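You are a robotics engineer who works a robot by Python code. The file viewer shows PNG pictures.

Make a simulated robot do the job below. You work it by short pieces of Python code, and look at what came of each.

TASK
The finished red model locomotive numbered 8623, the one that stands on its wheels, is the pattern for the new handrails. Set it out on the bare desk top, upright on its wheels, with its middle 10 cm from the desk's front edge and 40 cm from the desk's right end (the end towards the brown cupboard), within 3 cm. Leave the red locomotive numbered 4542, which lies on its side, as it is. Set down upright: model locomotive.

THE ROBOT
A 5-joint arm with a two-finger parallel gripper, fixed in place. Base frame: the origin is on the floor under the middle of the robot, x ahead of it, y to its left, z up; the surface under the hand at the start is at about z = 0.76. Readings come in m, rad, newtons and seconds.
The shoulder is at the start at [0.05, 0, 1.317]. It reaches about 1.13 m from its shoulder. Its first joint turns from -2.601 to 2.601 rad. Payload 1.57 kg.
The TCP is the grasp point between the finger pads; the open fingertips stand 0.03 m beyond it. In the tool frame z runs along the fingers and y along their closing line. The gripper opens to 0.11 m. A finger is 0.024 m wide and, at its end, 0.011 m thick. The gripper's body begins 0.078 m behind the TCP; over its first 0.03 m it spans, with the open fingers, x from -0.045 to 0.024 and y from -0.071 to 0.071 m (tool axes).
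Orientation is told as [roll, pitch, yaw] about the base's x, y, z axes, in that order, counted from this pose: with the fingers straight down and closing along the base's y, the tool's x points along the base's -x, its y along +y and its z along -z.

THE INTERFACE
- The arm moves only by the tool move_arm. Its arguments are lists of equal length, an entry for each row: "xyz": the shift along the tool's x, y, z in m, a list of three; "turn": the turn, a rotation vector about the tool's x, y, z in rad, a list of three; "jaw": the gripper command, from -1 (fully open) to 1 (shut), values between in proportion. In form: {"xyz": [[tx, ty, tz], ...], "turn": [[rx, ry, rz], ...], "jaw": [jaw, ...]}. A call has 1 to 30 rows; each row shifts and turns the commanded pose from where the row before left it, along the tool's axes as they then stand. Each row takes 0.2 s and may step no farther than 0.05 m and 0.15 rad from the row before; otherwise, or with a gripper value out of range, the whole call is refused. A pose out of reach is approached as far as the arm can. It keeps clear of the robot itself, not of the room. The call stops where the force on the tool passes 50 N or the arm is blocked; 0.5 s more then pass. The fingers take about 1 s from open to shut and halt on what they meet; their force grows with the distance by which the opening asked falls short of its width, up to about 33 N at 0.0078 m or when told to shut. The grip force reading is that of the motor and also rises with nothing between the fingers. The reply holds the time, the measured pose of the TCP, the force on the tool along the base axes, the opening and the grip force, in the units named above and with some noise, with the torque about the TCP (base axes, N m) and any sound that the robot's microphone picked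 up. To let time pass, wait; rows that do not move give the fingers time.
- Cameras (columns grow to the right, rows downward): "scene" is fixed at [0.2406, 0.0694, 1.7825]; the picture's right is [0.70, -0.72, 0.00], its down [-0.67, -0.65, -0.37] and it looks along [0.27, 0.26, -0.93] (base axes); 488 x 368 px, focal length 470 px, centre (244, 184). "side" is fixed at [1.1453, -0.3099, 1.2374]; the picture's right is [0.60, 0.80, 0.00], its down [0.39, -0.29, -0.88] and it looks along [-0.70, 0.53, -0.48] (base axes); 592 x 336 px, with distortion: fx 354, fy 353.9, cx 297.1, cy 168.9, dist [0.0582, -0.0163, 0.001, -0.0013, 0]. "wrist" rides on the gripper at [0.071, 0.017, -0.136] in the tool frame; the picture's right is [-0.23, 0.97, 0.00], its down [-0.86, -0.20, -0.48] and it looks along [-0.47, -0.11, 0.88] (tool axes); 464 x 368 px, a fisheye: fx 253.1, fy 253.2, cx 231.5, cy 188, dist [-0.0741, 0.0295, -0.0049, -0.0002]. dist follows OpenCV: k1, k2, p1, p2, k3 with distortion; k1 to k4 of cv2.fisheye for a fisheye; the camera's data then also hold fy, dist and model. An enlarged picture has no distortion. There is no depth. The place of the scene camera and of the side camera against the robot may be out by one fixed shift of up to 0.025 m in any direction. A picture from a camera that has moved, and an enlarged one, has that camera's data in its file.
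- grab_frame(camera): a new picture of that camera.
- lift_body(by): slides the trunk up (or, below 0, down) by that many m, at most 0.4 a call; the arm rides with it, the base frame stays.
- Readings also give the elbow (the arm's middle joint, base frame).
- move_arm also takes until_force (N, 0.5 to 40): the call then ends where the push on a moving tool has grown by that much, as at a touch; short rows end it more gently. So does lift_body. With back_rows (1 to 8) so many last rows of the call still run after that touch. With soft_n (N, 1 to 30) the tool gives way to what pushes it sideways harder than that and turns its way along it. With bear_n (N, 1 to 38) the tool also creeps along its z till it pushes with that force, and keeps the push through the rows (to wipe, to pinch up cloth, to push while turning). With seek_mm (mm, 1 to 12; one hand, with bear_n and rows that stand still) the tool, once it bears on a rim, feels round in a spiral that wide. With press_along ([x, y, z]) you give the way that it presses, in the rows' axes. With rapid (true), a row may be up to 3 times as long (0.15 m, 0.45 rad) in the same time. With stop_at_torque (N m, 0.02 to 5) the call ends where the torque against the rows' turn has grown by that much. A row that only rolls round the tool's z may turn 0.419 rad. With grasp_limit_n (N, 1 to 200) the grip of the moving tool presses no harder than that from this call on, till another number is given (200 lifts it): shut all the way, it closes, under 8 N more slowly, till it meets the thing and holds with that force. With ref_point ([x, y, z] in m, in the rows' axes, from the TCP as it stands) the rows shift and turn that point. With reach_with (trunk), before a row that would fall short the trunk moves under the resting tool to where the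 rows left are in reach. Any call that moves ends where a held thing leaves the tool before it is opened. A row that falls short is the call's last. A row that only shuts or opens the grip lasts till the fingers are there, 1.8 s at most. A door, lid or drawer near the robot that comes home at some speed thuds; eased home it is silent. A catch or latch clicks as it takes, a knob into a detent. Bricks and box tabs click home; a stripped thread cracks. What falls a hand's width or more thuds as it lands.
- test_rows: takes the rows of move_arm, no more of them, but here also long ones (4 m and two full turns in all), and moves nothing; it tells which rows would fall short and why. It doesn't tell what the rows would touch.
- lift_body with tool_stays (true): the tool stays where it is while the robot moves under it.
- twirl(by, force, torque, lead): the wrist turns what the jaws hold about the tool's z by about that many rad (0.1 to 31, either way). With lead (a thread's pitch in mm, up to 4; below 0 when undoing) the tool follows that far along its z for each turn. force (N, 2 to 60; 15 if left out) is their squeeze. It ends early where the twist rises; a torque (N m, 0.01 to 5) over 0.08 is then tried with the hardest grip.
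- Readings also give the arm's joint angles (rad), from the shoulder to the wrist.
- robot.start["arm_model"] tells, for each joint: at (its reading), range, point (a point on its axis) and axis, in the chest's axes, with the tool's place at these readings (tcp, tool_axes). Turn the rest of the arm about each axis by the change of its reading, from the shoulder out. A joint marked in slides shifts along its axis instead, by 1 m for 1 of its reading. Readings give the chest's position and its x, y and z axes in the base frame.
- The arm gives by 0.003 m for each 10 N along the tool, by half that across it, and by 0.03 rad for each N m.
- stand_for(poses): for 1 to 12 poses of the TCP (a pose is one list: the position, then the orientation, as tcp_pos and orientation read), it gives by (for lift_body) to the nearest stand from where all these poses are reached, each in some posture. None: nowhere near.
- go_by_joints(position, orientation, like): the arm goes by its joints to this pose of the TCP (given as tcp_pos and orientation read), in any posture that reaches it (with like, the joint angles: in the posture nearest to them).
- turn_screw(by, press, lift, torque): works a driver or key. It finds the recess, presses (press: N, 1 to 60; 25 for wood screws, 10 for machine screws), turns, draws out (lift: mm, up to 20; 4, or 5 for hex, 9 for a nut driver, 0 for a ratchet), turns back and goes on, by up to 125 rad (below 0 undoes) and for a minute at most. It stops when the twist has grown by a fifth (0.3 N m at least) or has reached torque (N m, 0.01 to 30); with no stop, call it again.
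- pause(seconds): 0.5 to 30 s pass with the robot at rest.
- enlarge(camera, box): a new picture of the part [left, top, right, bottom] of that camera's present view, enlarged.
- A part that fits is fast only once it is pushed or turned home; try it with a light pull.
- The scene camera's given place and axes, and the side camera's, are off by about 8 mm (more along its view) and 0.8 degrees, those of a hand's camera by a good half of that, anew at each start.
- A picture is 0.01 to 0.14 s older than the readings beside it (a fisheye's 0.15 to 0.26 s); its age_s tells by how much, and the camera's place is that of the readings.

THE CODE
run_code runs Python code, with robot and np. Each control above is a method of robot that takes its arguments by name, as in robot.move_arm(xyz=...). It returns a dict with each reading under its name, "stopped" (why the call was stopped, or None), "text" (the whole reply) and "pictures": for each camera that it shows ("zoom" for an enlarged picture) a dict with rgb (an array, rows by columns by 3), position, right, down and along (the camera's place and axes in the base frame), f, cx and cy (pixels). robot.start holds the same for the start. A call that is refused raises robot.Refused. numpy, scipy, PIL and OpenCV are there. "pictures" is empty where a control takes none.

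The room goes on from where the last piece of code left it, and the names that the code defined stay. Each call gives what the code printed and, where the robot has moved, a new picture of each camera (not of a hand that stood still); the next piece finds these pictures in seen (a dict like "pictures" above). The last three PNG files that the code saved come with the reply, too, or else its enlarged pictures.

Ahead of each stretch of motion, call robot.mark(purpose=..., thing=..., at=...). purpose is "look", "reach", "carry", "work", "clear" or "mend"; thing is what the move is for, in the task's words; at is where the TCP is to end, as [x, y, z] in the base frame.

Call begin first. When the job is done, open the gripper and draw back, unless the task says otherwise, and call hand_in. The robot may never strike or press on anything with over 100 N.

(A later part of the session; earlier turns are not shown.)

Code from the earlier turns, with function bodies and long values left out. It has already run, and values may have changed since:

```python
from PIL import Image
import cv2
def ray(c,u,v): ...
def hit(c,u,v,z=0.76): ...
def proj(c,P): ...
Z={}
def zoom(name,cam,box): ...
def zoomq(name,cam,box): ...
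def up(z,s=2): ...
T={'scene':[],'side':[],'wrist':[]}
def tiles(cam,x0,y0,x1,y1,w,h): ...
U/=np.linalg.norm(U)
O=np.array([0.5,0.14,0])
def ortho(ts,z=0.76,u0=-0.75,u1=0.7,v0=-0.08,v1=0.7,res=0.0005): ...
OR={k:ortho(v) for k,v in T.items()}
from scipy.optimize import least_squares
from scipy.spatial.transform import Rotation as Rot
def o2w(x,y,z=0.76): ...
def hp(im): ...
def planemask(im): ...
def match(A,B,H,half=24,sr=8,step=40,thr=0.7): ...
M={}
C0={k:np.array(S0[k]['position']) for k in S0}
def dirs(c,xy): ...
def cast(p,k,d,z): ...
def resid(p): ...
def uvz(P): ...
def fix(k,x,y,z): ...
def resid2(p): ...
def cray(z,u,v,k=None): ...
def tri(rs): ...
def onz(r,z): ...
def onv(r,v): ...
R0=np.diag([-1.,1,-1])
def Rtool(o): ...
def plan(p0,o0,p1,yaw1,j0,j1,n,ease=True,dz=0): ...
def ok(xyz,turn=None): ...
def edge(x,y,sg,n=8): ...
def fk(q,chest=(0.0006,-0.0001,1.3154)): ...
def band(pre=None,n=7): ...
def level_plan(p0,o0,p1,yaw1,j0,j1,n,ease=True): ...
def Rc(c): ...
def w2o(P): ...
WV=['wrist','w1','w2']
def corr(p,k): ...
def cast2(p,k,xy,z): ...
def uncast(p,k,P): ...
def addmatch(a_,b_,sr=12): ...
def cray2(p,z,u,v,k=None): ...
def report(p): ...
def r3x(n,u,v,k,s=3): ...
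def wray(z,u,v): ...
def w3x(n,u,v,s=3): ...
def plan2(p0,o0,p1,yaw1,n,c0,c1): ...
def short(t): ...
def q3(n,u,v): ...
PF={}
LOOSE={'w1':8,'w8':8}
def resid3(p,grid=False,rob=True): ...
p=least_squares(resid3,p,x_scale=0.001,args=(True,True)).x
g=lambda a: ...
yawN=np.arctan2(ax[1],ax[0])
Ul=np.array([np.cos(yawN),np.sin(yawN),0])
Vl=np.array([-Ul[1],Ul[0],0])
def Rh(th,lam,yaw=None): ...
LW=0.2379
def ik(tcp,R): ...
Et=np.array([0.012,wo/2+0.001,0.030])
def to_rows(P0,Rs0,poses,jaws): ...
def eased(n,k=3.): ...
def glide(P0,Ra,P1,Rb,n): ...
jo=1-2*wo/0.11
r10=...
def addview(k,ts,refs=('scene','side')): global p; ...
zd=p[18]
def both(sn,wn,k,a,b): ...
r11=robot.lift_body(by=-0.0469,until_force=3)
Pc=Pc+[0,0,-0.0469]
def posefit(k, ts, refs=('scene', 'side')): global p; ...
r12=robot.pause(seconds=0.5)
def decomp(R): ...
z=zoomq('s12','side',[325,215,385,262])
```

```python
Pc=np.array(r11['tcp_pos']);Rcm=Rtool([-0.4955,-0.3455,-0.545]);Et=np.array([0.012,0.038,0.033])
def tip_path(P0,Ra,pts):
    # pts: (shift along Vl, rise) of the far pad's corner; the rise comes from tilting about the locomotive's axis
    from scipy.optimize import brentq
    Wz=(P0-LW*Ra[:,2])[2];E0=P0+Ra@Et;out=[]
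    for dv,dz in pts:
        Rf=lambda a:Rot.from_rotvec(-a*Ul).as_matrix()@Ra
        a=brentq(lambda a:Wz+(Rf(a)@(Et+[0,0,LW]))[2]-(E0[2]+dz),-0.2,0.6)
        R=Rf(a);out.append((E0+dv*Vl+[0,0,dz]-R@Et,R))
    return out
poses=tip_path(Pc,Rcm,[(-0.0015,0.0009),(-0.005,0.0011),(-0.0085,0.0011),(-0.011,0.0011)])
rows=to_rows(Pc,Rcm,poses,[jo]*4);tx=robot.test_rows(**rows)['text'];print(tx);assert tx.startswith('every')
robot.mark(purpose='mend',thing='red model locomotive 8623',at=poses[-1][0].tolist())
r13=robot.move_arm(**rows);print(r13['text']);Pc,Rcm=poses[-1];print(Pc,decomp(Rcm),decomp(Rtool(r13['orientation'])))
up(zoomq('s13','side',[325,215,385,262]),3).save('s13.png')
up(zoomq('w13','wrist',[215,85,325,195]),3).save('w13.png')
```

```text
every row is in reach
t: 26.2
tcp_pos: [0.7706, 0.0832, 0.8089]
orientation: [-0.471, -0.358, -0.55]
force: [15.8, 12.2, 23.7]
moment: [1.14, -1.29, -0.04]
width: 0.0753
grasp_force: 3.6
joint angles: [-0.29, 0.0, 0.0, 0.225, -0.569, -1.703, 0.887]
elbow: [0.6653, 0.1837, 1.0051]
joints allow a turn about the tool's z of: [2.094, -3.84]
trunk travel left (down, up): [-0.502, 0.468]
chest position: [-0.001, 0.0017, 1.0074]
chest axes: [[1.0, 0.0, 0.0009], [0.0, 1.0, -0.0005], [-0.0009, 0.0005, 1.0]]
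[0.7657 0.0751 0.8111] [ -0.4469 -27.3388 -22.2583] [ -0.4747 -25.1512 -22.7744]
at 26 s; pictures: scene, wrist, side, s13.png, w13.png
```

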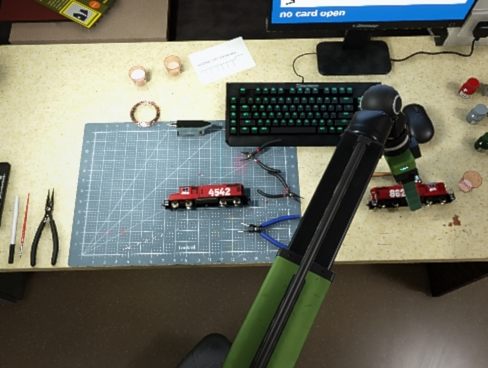

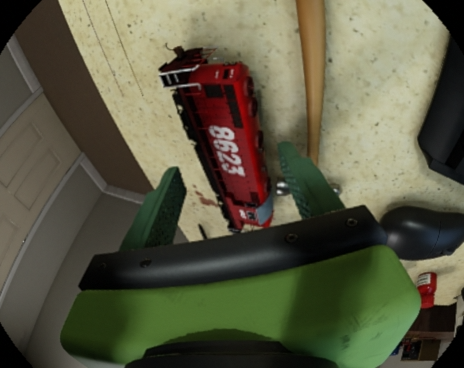

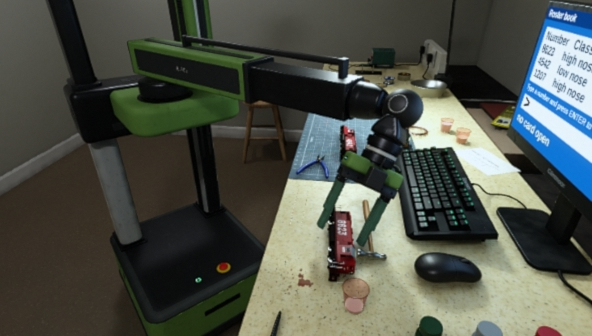

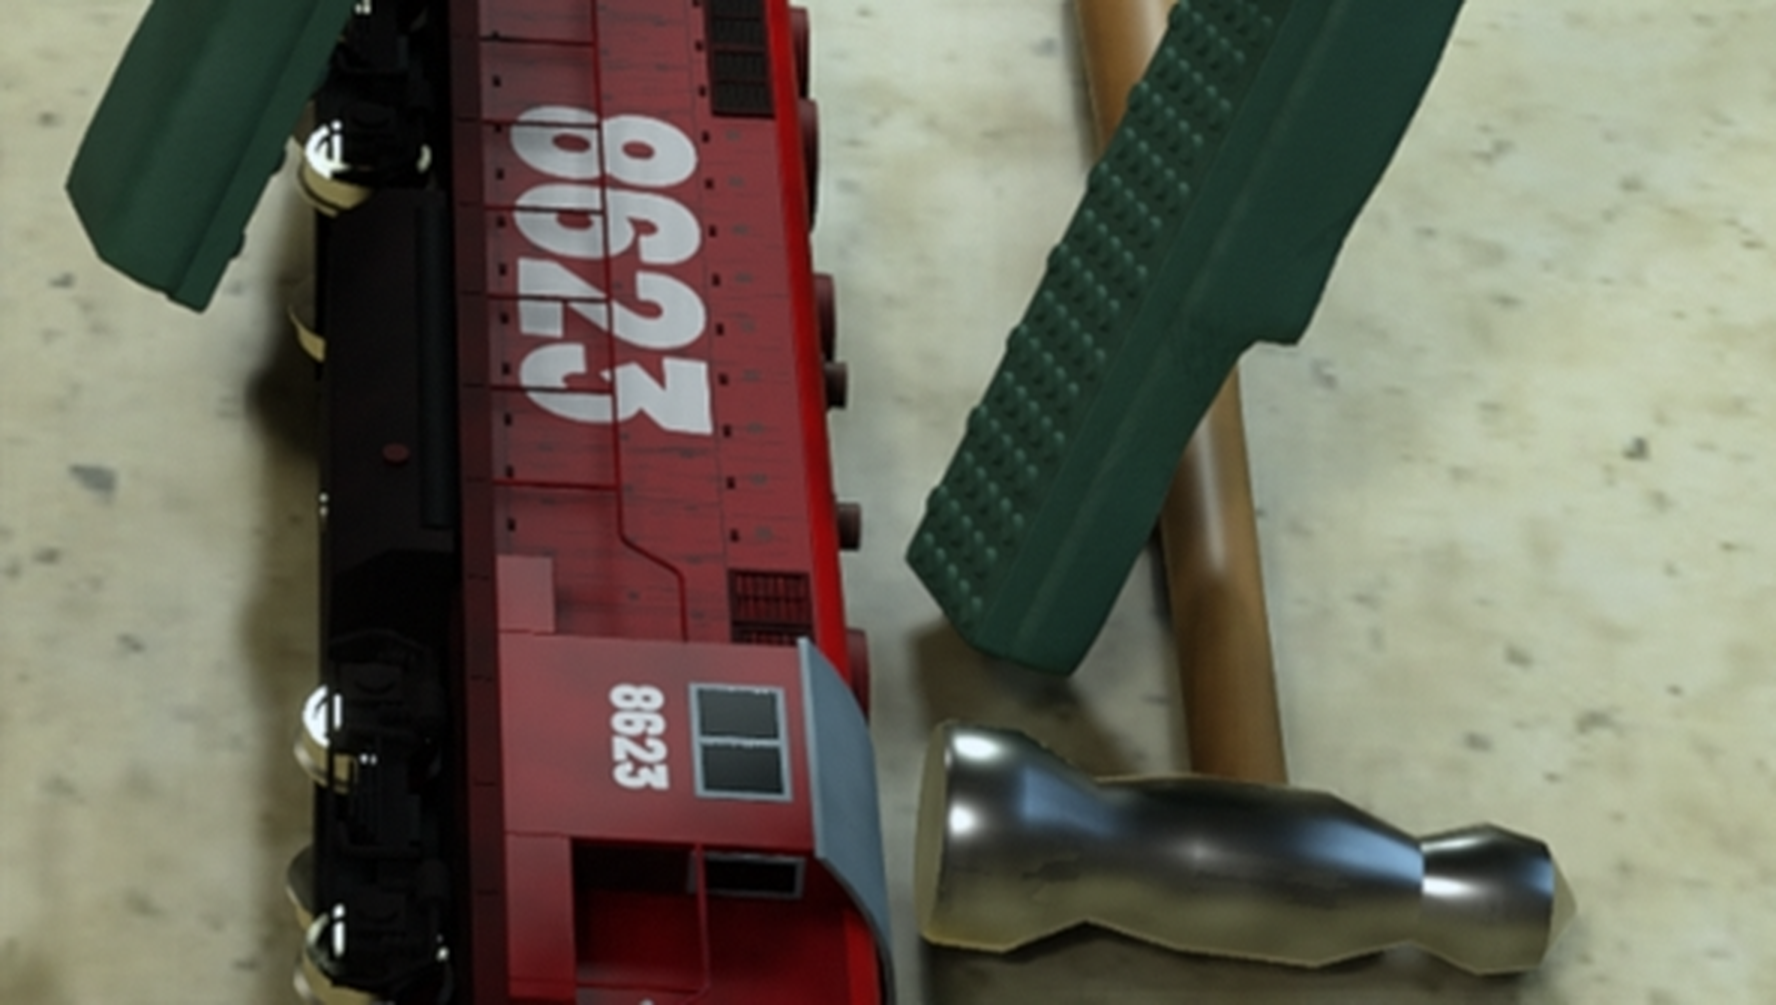

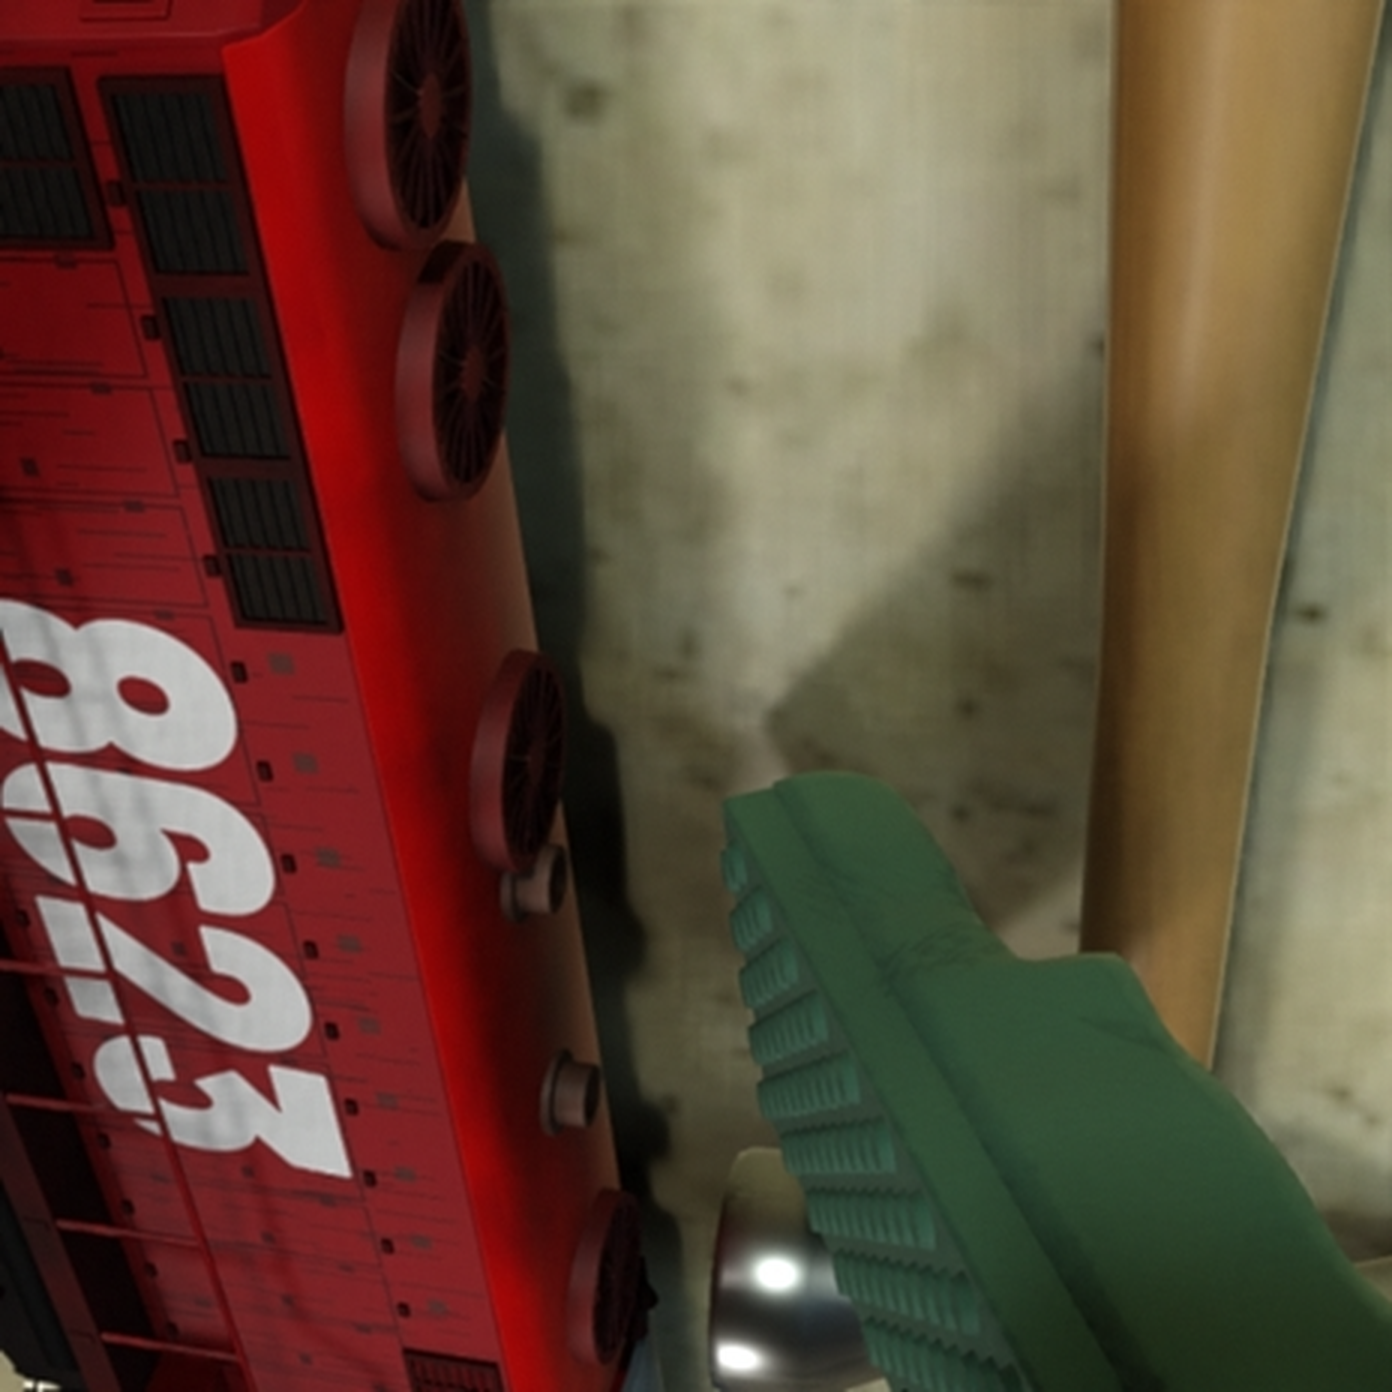

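```python
poses=tip_path(Pc,Rcm,[(0.004,0.0),(0.008,0.0),(0.0098,0.0005)])
rows=to_rows(Pc,Rcm,poses,[jo]*3);tx=robot.test_rows(**rows)['text'];print(tx)
robot.mark(purpose='mend',thing='red model locomotive 8623',at=poses[-1][0].tolist())
r14=robot.move_arm(**rows);print(r14['text']);Pc,Rcm=poses[-1];print(Pc,decomp(Rcm),decomp(Rtool(r14['orientation'])))
up(zoomq('s14','side',[325,215,385,262]),3).save('s14.png')
up(zoomq('w14','wrist',[215,85,325,195]),3).save('w14.png')
```

```text
every row is in reach
t: 27.1
tcp_pos: [0.7717, 0.0839, 0.8122]
orientation: [-0.501, -0.344, -0.544]
force: [0.9, 0.9, 4.2]
moment: [0.15, -0.05, 0.01]
width: 0.0746
grasp_force: 0.2
joint angles: [-0.293, 0.0, 0.0, 0.234, -0.579, -1.73, 0.876]
elbow: [0.6766, 0.19, 1.0071]
joints allow a turn about the tool's z of: [2.094, -3.84]
trunk travel left (down, up): [-0.502, 0.468]
chest position: [-0.0011, 0.0002, 1.0061]
chest axes: [[1.0, 0.0, 0.0003], [0.0, 1.0, -0.0001], [-0.0003, 0.0001, 1.0]]
[0.7723 0.0827 0.8117] [ -0.4483 -27.6762 -22.2613] [ -0.4775 -26.8826 -22.2171]
at 27 s; pictures: scene, wrist, side, s14.png, w14.png
```

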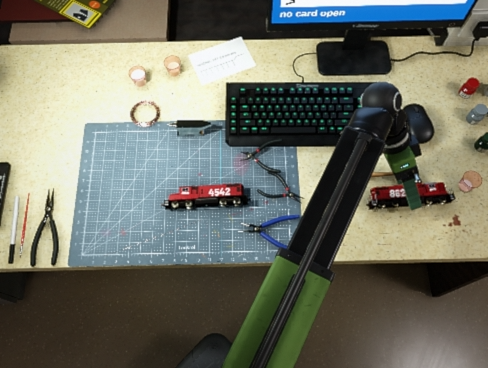

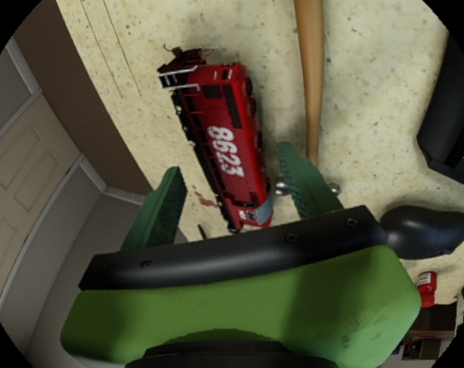

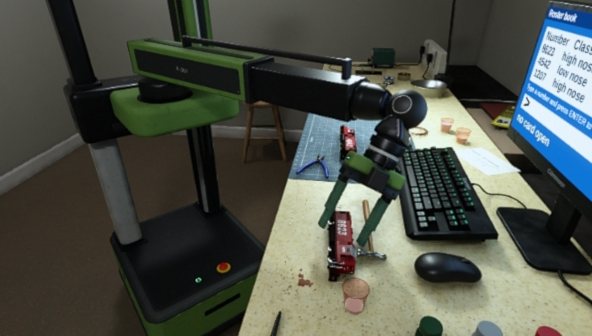

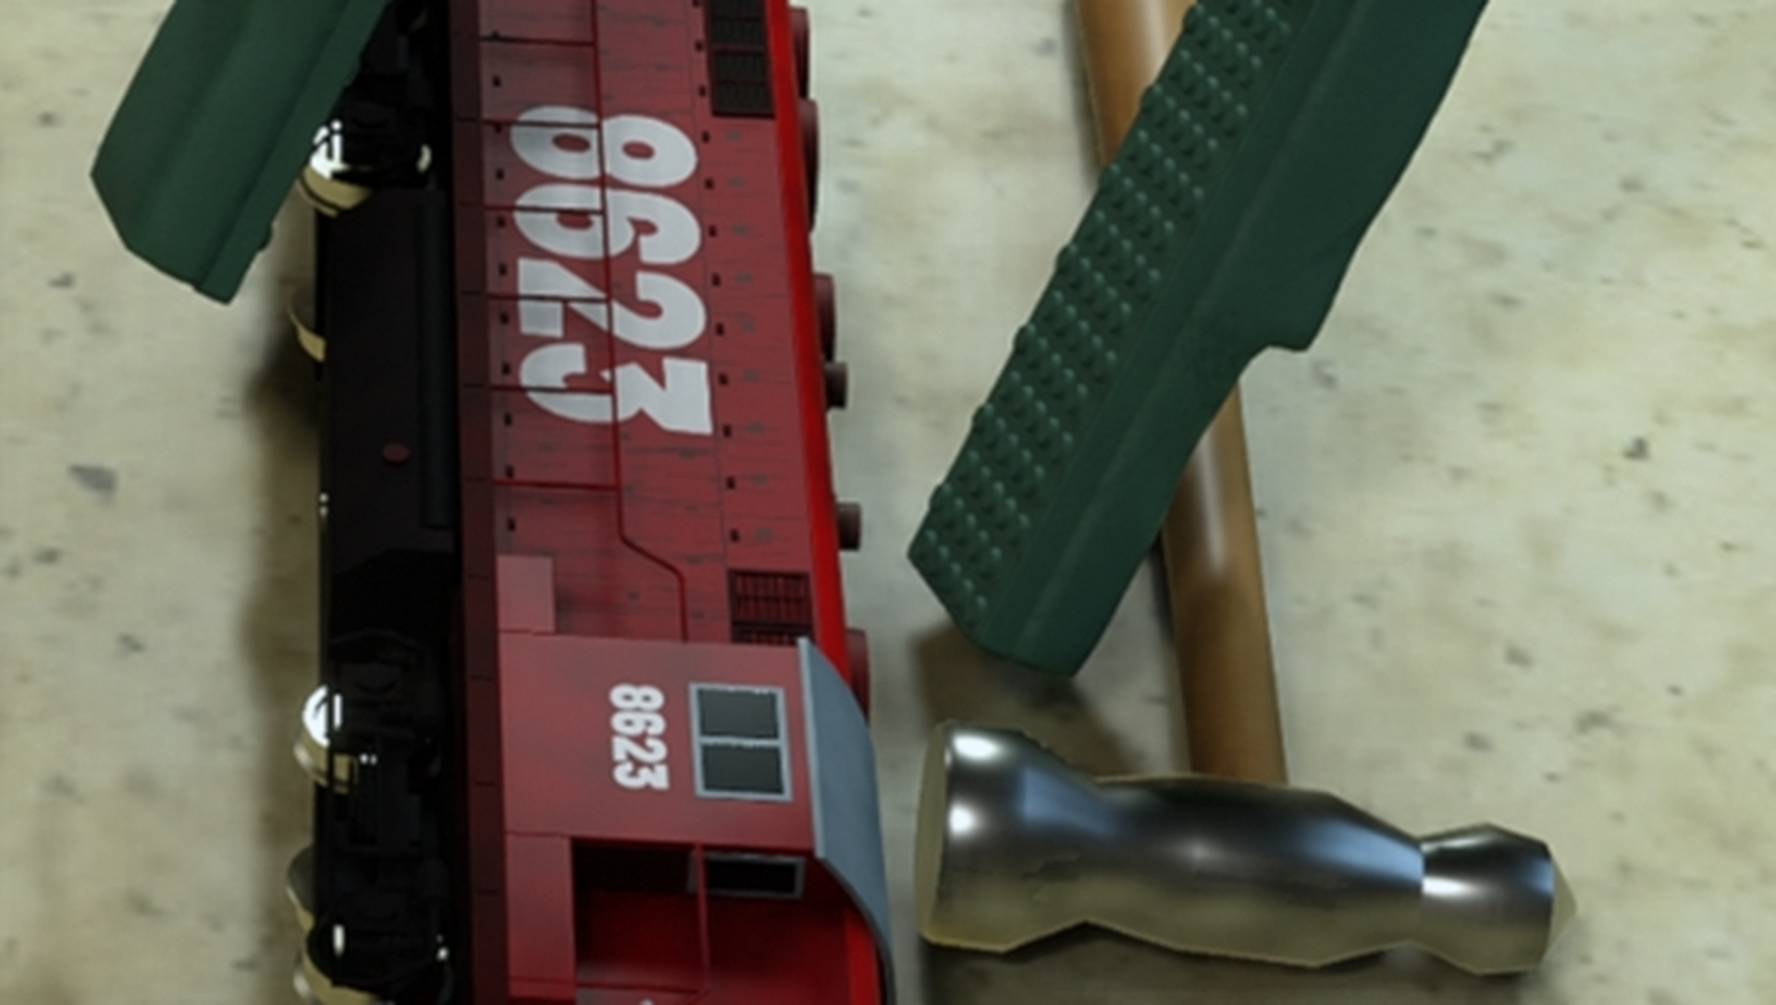

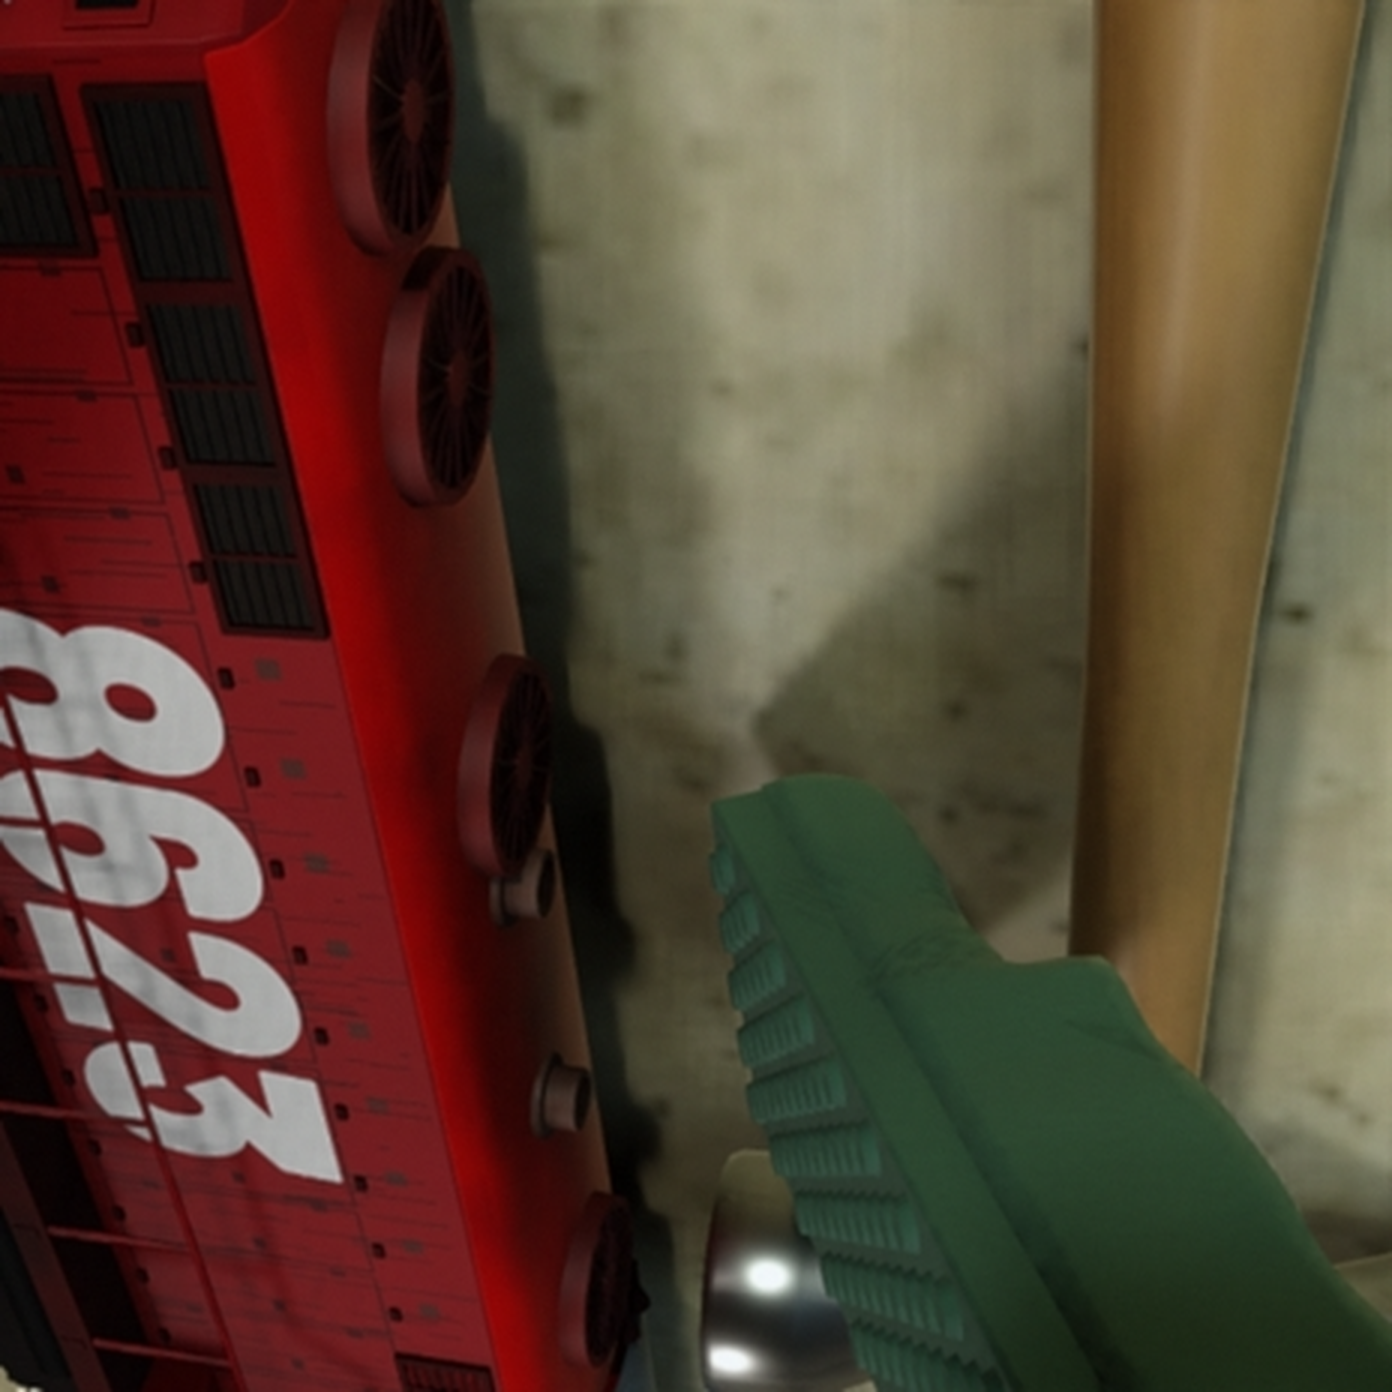

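```python
poses=tip_path(Pc,Rcm,[(0.0,0.0011),(-0.002,0.0012),(-0.005,0.0012),(-0.008,0.0012),(-0.0098,0.0012)])
rows=to_rows(Pc,Rcm,poses,[jo]*5);tx=robot.test_rows(**rows)['text'];print(tx)
robot.mark(purpose='mend',thing='red model locomotive 8623',at=poses[-1][0].tolist())
r15=robot.move_arm(**rows,until_force=7);print(r15['text']);Pc,Rcm=poses[-1];print(Pc,decomp(Rcm),decomp(Rtool(r15['orientation'])))
up(zoomq('s15','side',[325,215,385,262]),3).save('s15.png')
up(zoomq('w15','wrist',[215,85,325,195]),3).save('w15.png')
```

```text
every row is in reach
t: 28.5
tcp_pos: [0.7655, 0.0772, 0.8151]
orientation: [-0.537, -0.333, -0.529]
force: [0.5, 0.2, -0.1]
moment: [0.03, -0.02, 0.01]
width: 0.0746
grasp_force: 0.2
joint angles: [-0.29, 0.0, 0.0, 0.232, -0.597, -1.752, 0.855]
elbow: [0.673, 0.1866, 1.0072]
joints allow a turn about the tool's z of: [2.094, -3.84]
trunk travel left (down, up): [-0.502, 0.468]
chest position: [-0.0007, 0.0002, 1.0065]
chest axes: [[1.0, 0.0, 0.0], [0.0, 1.0, -0.0001], [0.0, 0.0001, 1.0]]
[0.7663 0.0758 0.8132] [ -0.4516 -28.4638 -22.2683] [ -0.1672 -28.9115 -21.9267]
at 28 s; pictures: scene, wrist, side, s15.png, w15.png
```

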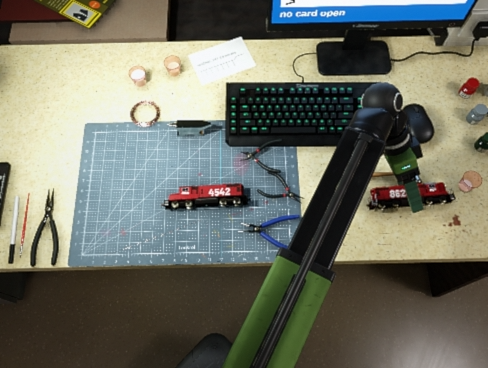

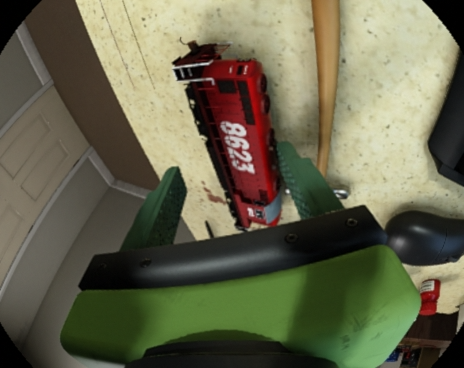

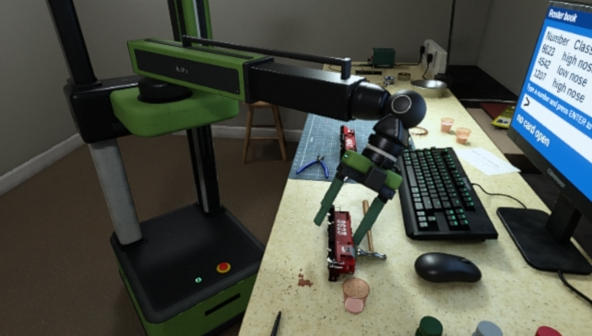

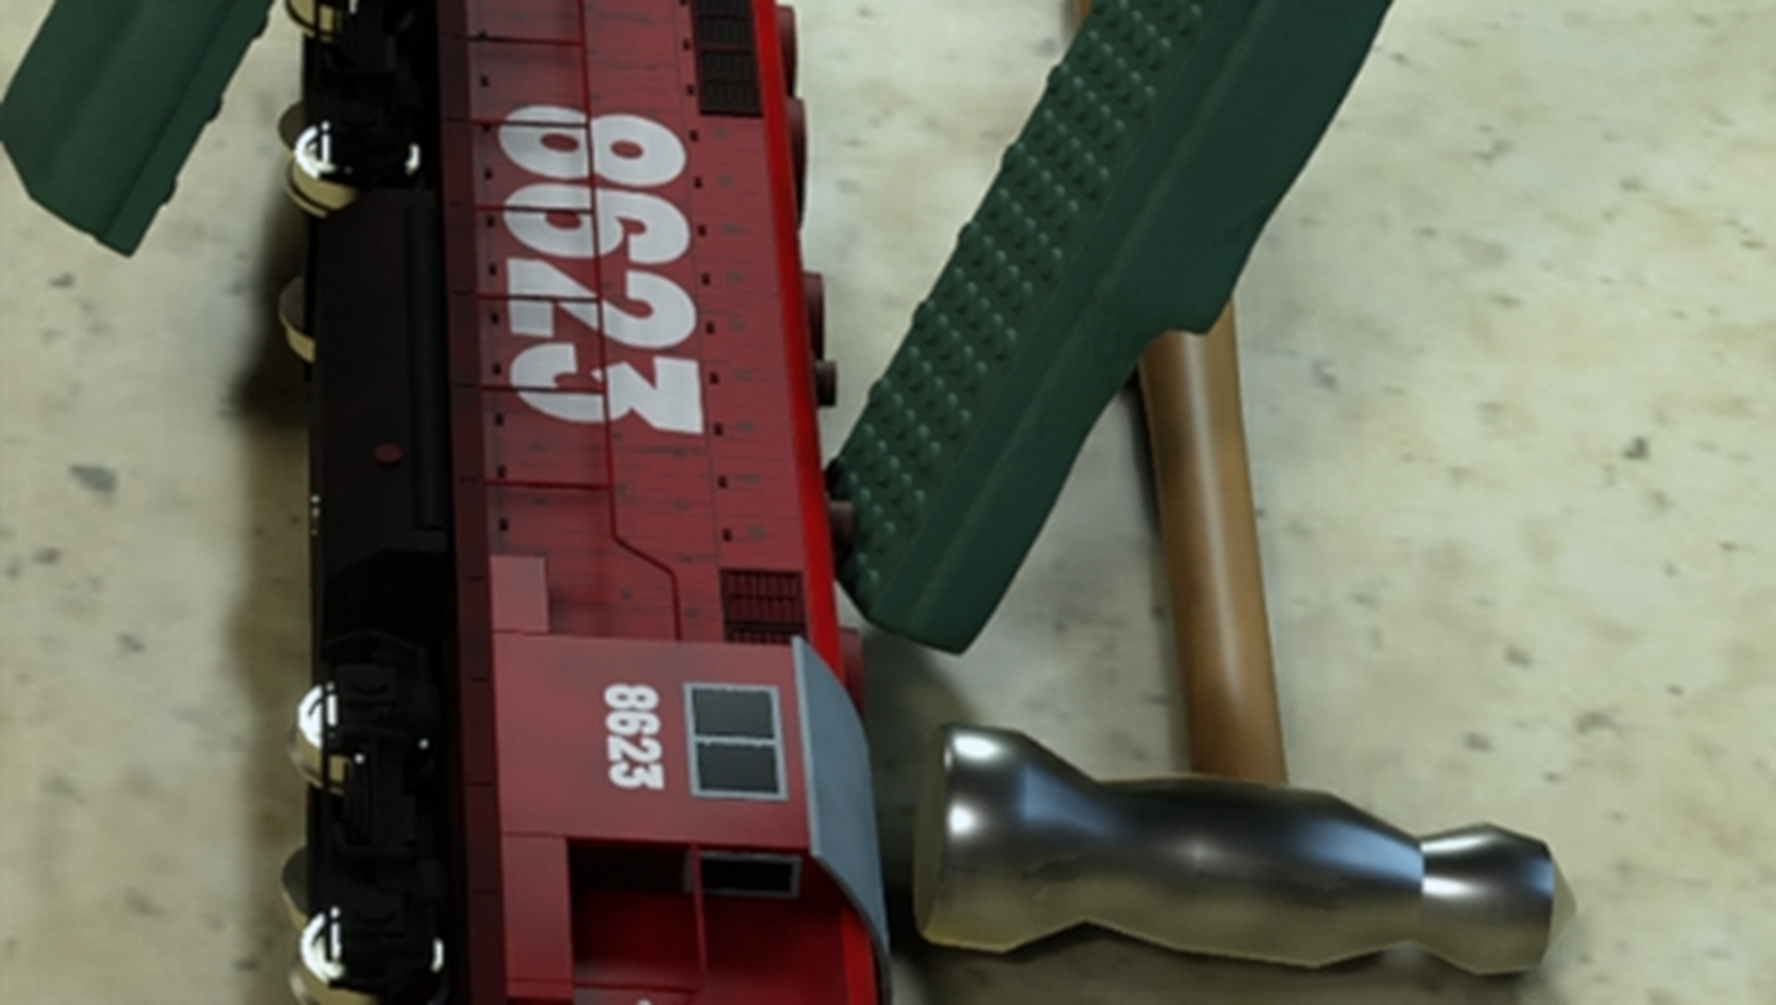

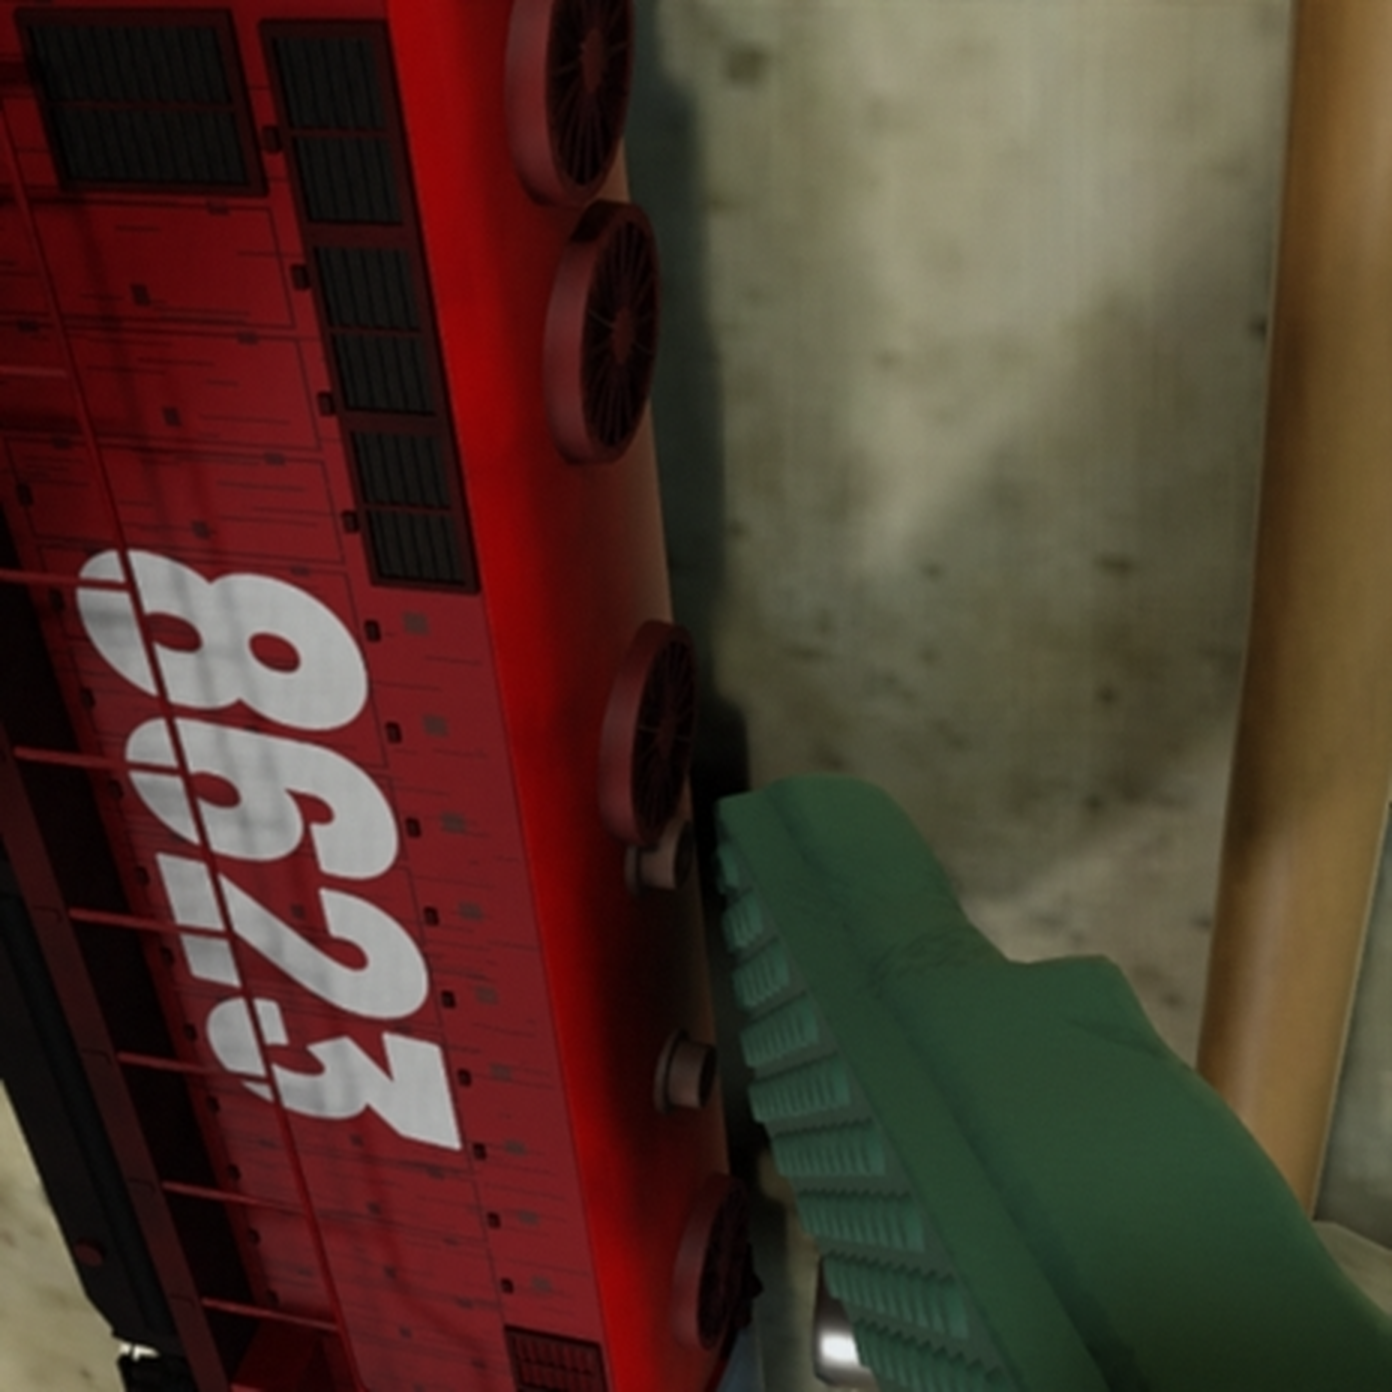

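```python
# the pad's other inner corner, seen by the side camera: before and now
Rm=Rtool(r11['orientation']);c_before=PF['ntip']-0.024*Rm[:,0]
def onu(r,u): o,d=r; return o+d*(u-(o-O)@U)/(d@U)
ub=uvz(c_before)[0]
print(uvz(c_before)-[0,0,zd],uvz(onu(r3x('s11',978,647,'side'),ub))-[0,0,zd])
du=(fk(r15['joint angles'],r15['chest position'])[0]-fk(r11['joint angles'],r11['chest position'])[0])@U;print(du)
print('now',uvz(onu(r3x('s15',868,622,'side'),ub+du))-[0,0,zd])
for r_ in (r11,r14,r15):
    P,o=fk(r_['joint angles'],r_['chest position']);print(uvz(P+Rtool(o)@Et)-[0,0,zd],uvz(np.array(r_['tcp_pos'])+Rtool(r_['orientation'])@Et)-[0,0,zd])
posefit('w15',tiles('wrist',110,0,410,200,100,100))
# fingertip in the wrist camera's frame is known from w11
def campose(k): o,Q=corr(p,k);return o,Q.as_matrix()@Rc(T[k][0])
o,R=campose('w11');tipc=R.T@(PF['ntip']-o);o,R=campose('w15');print('tip by wrist',uvz(o+R@tipc)-[0,0,zd])
up(zoomq('c15','scene',[360,165,465,220]),3).save('c15.png')
```

```text
[0.2582 0.1737 0.0126] [0.2582 0.1735 0.013 ]
0.0012810030892022452
now [0.2595 0.1635 0.0159]
[0.2336 0.168  0.0078] [0.235  0.1685 0.0081]
[0.2337 0.1686 0.0076] [0.2336 0.1684 0.0104]
[0.2347 0.1581 0.0106] [0.2337 0.1576 0.0127]
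scene w15 40 0.0
side w15 27 0.0
w15 [ 0.0027  0.0029 -0.0054 -0.0022  0.0002 -0.003 ] 0.07138787761870602
tip by wrist [0.2369 0.1596 0.0075]
at 28 s; pictures: c15.png
```

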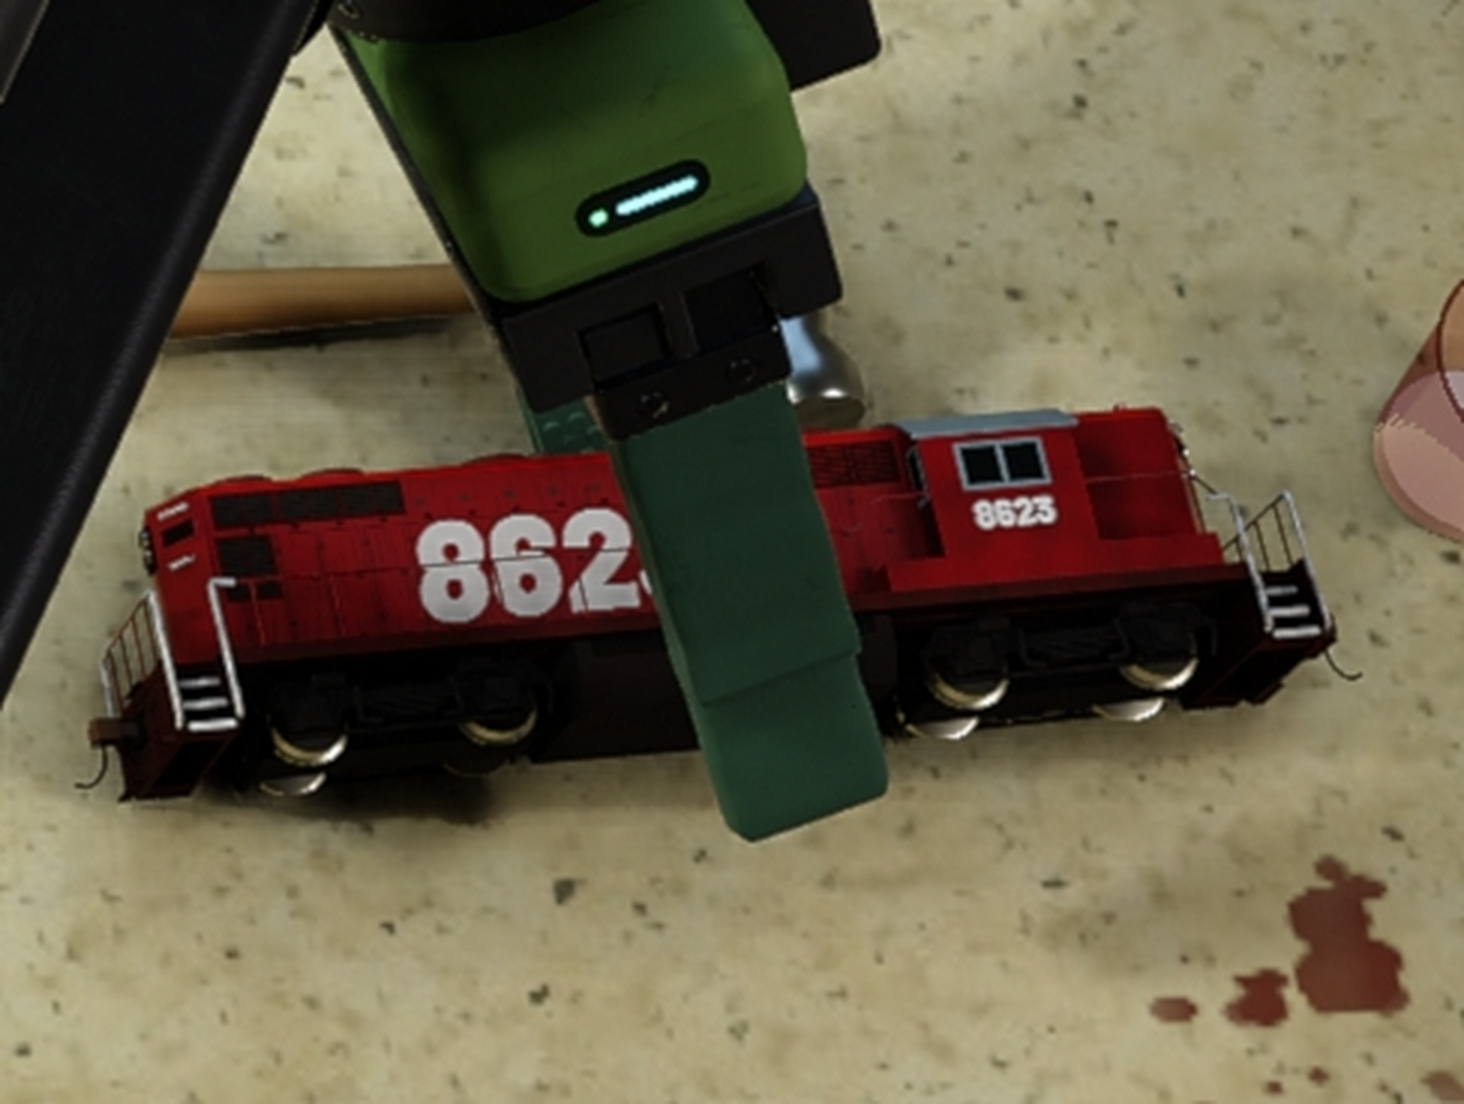

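```python
robot.mark(purpose='mend',thing='red model locomotive 8623',at=(Pc+[0,0,-0.0026]).tolist())
r16=robot.lift_body(by=-0.0026);print(r16['text']);Pc=Pc+[0,0,-0.0026]
up(zoomq('s16','side',[325,215,385,262]),3).save('s16.png')
z=zoomq('w16','wrist',[255,125,300,170]);gg=(255*(z['rgb']/255.)**0.55).astype(np.uint8);Image.fromarray(gg).resize((928,928),Image.LANCZOS).save('w16.png')
def shift(a,b,box):
    x0,y0,x1,y1=[int(c/3) for c in box];A=g(Z[a]);B=g(Z[b]);m=25
    ya,xa=max(0,y0-m),max(0,x0-m)
    r=cv2.matchTemplate(B[ya:y1+m,xa:x1+m],A[y0:y1,x0:x1],cv2.TM_CCOEFF_NORMED);j,i=np.unravel_index(r.argmax(),r.shape)
    dx=.5*(r[j,i-1]-r[j,i+1])/(r[j,i-1]-2*r[j,i]+r[j,i+1]);dy=.5*(r[j-1,i]-r[j+1,i])/(r[j-1,i]-2*r[j,i]+r[j+1,i])
    return 3*(xa+i+dx-x0),3*(ya+j+dy-y0),r.max()
d=shift('s15','s16',(880,380,1000,560));print(d,uvz(onu(r3x('s16',868+d[0],622+d[1],'side'),ub+du))-[0,0,zd]);print(shift('s15','s16',(560,300,720,440)))
```

```text
t: 29.1
tcp_pos: [0.7659, 0.0757, 0.8129]
orientation: [-0.534, -0.331, -0.532]
force: [0.6, -0.2, -0.4]
moment: [0.0, 0.02, -0.02]
width: 0.0747
grasp_force: 0.1
joint angles: [-0.288, 0.0, 0.0, 0.23, -0.597, -1.752, 0.855]
elbow: [0.674, 0.1853, 1.0068]
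trunk travel left (down, up): [-0.5, 0.47]
chest position: [-0.0016, 0.0, 1.0065]
chest axes: [[1.0, 0.0, 0.0001], [0.0, 1.0, 0.0], [-0.0001, 0.0, 1.0]]
(np.float64(32.185058265924454), np.float64(-62.704789727926254), np.float32(0.9217931)) [0.2595 0.1657 0.0233]
(np.float64(-5.154409825801849), np.float64(0.3773338794708252), np.float32(0.9876986))
at 29 s; pictures: scene, wrist, side, s16.png, w16.png
```

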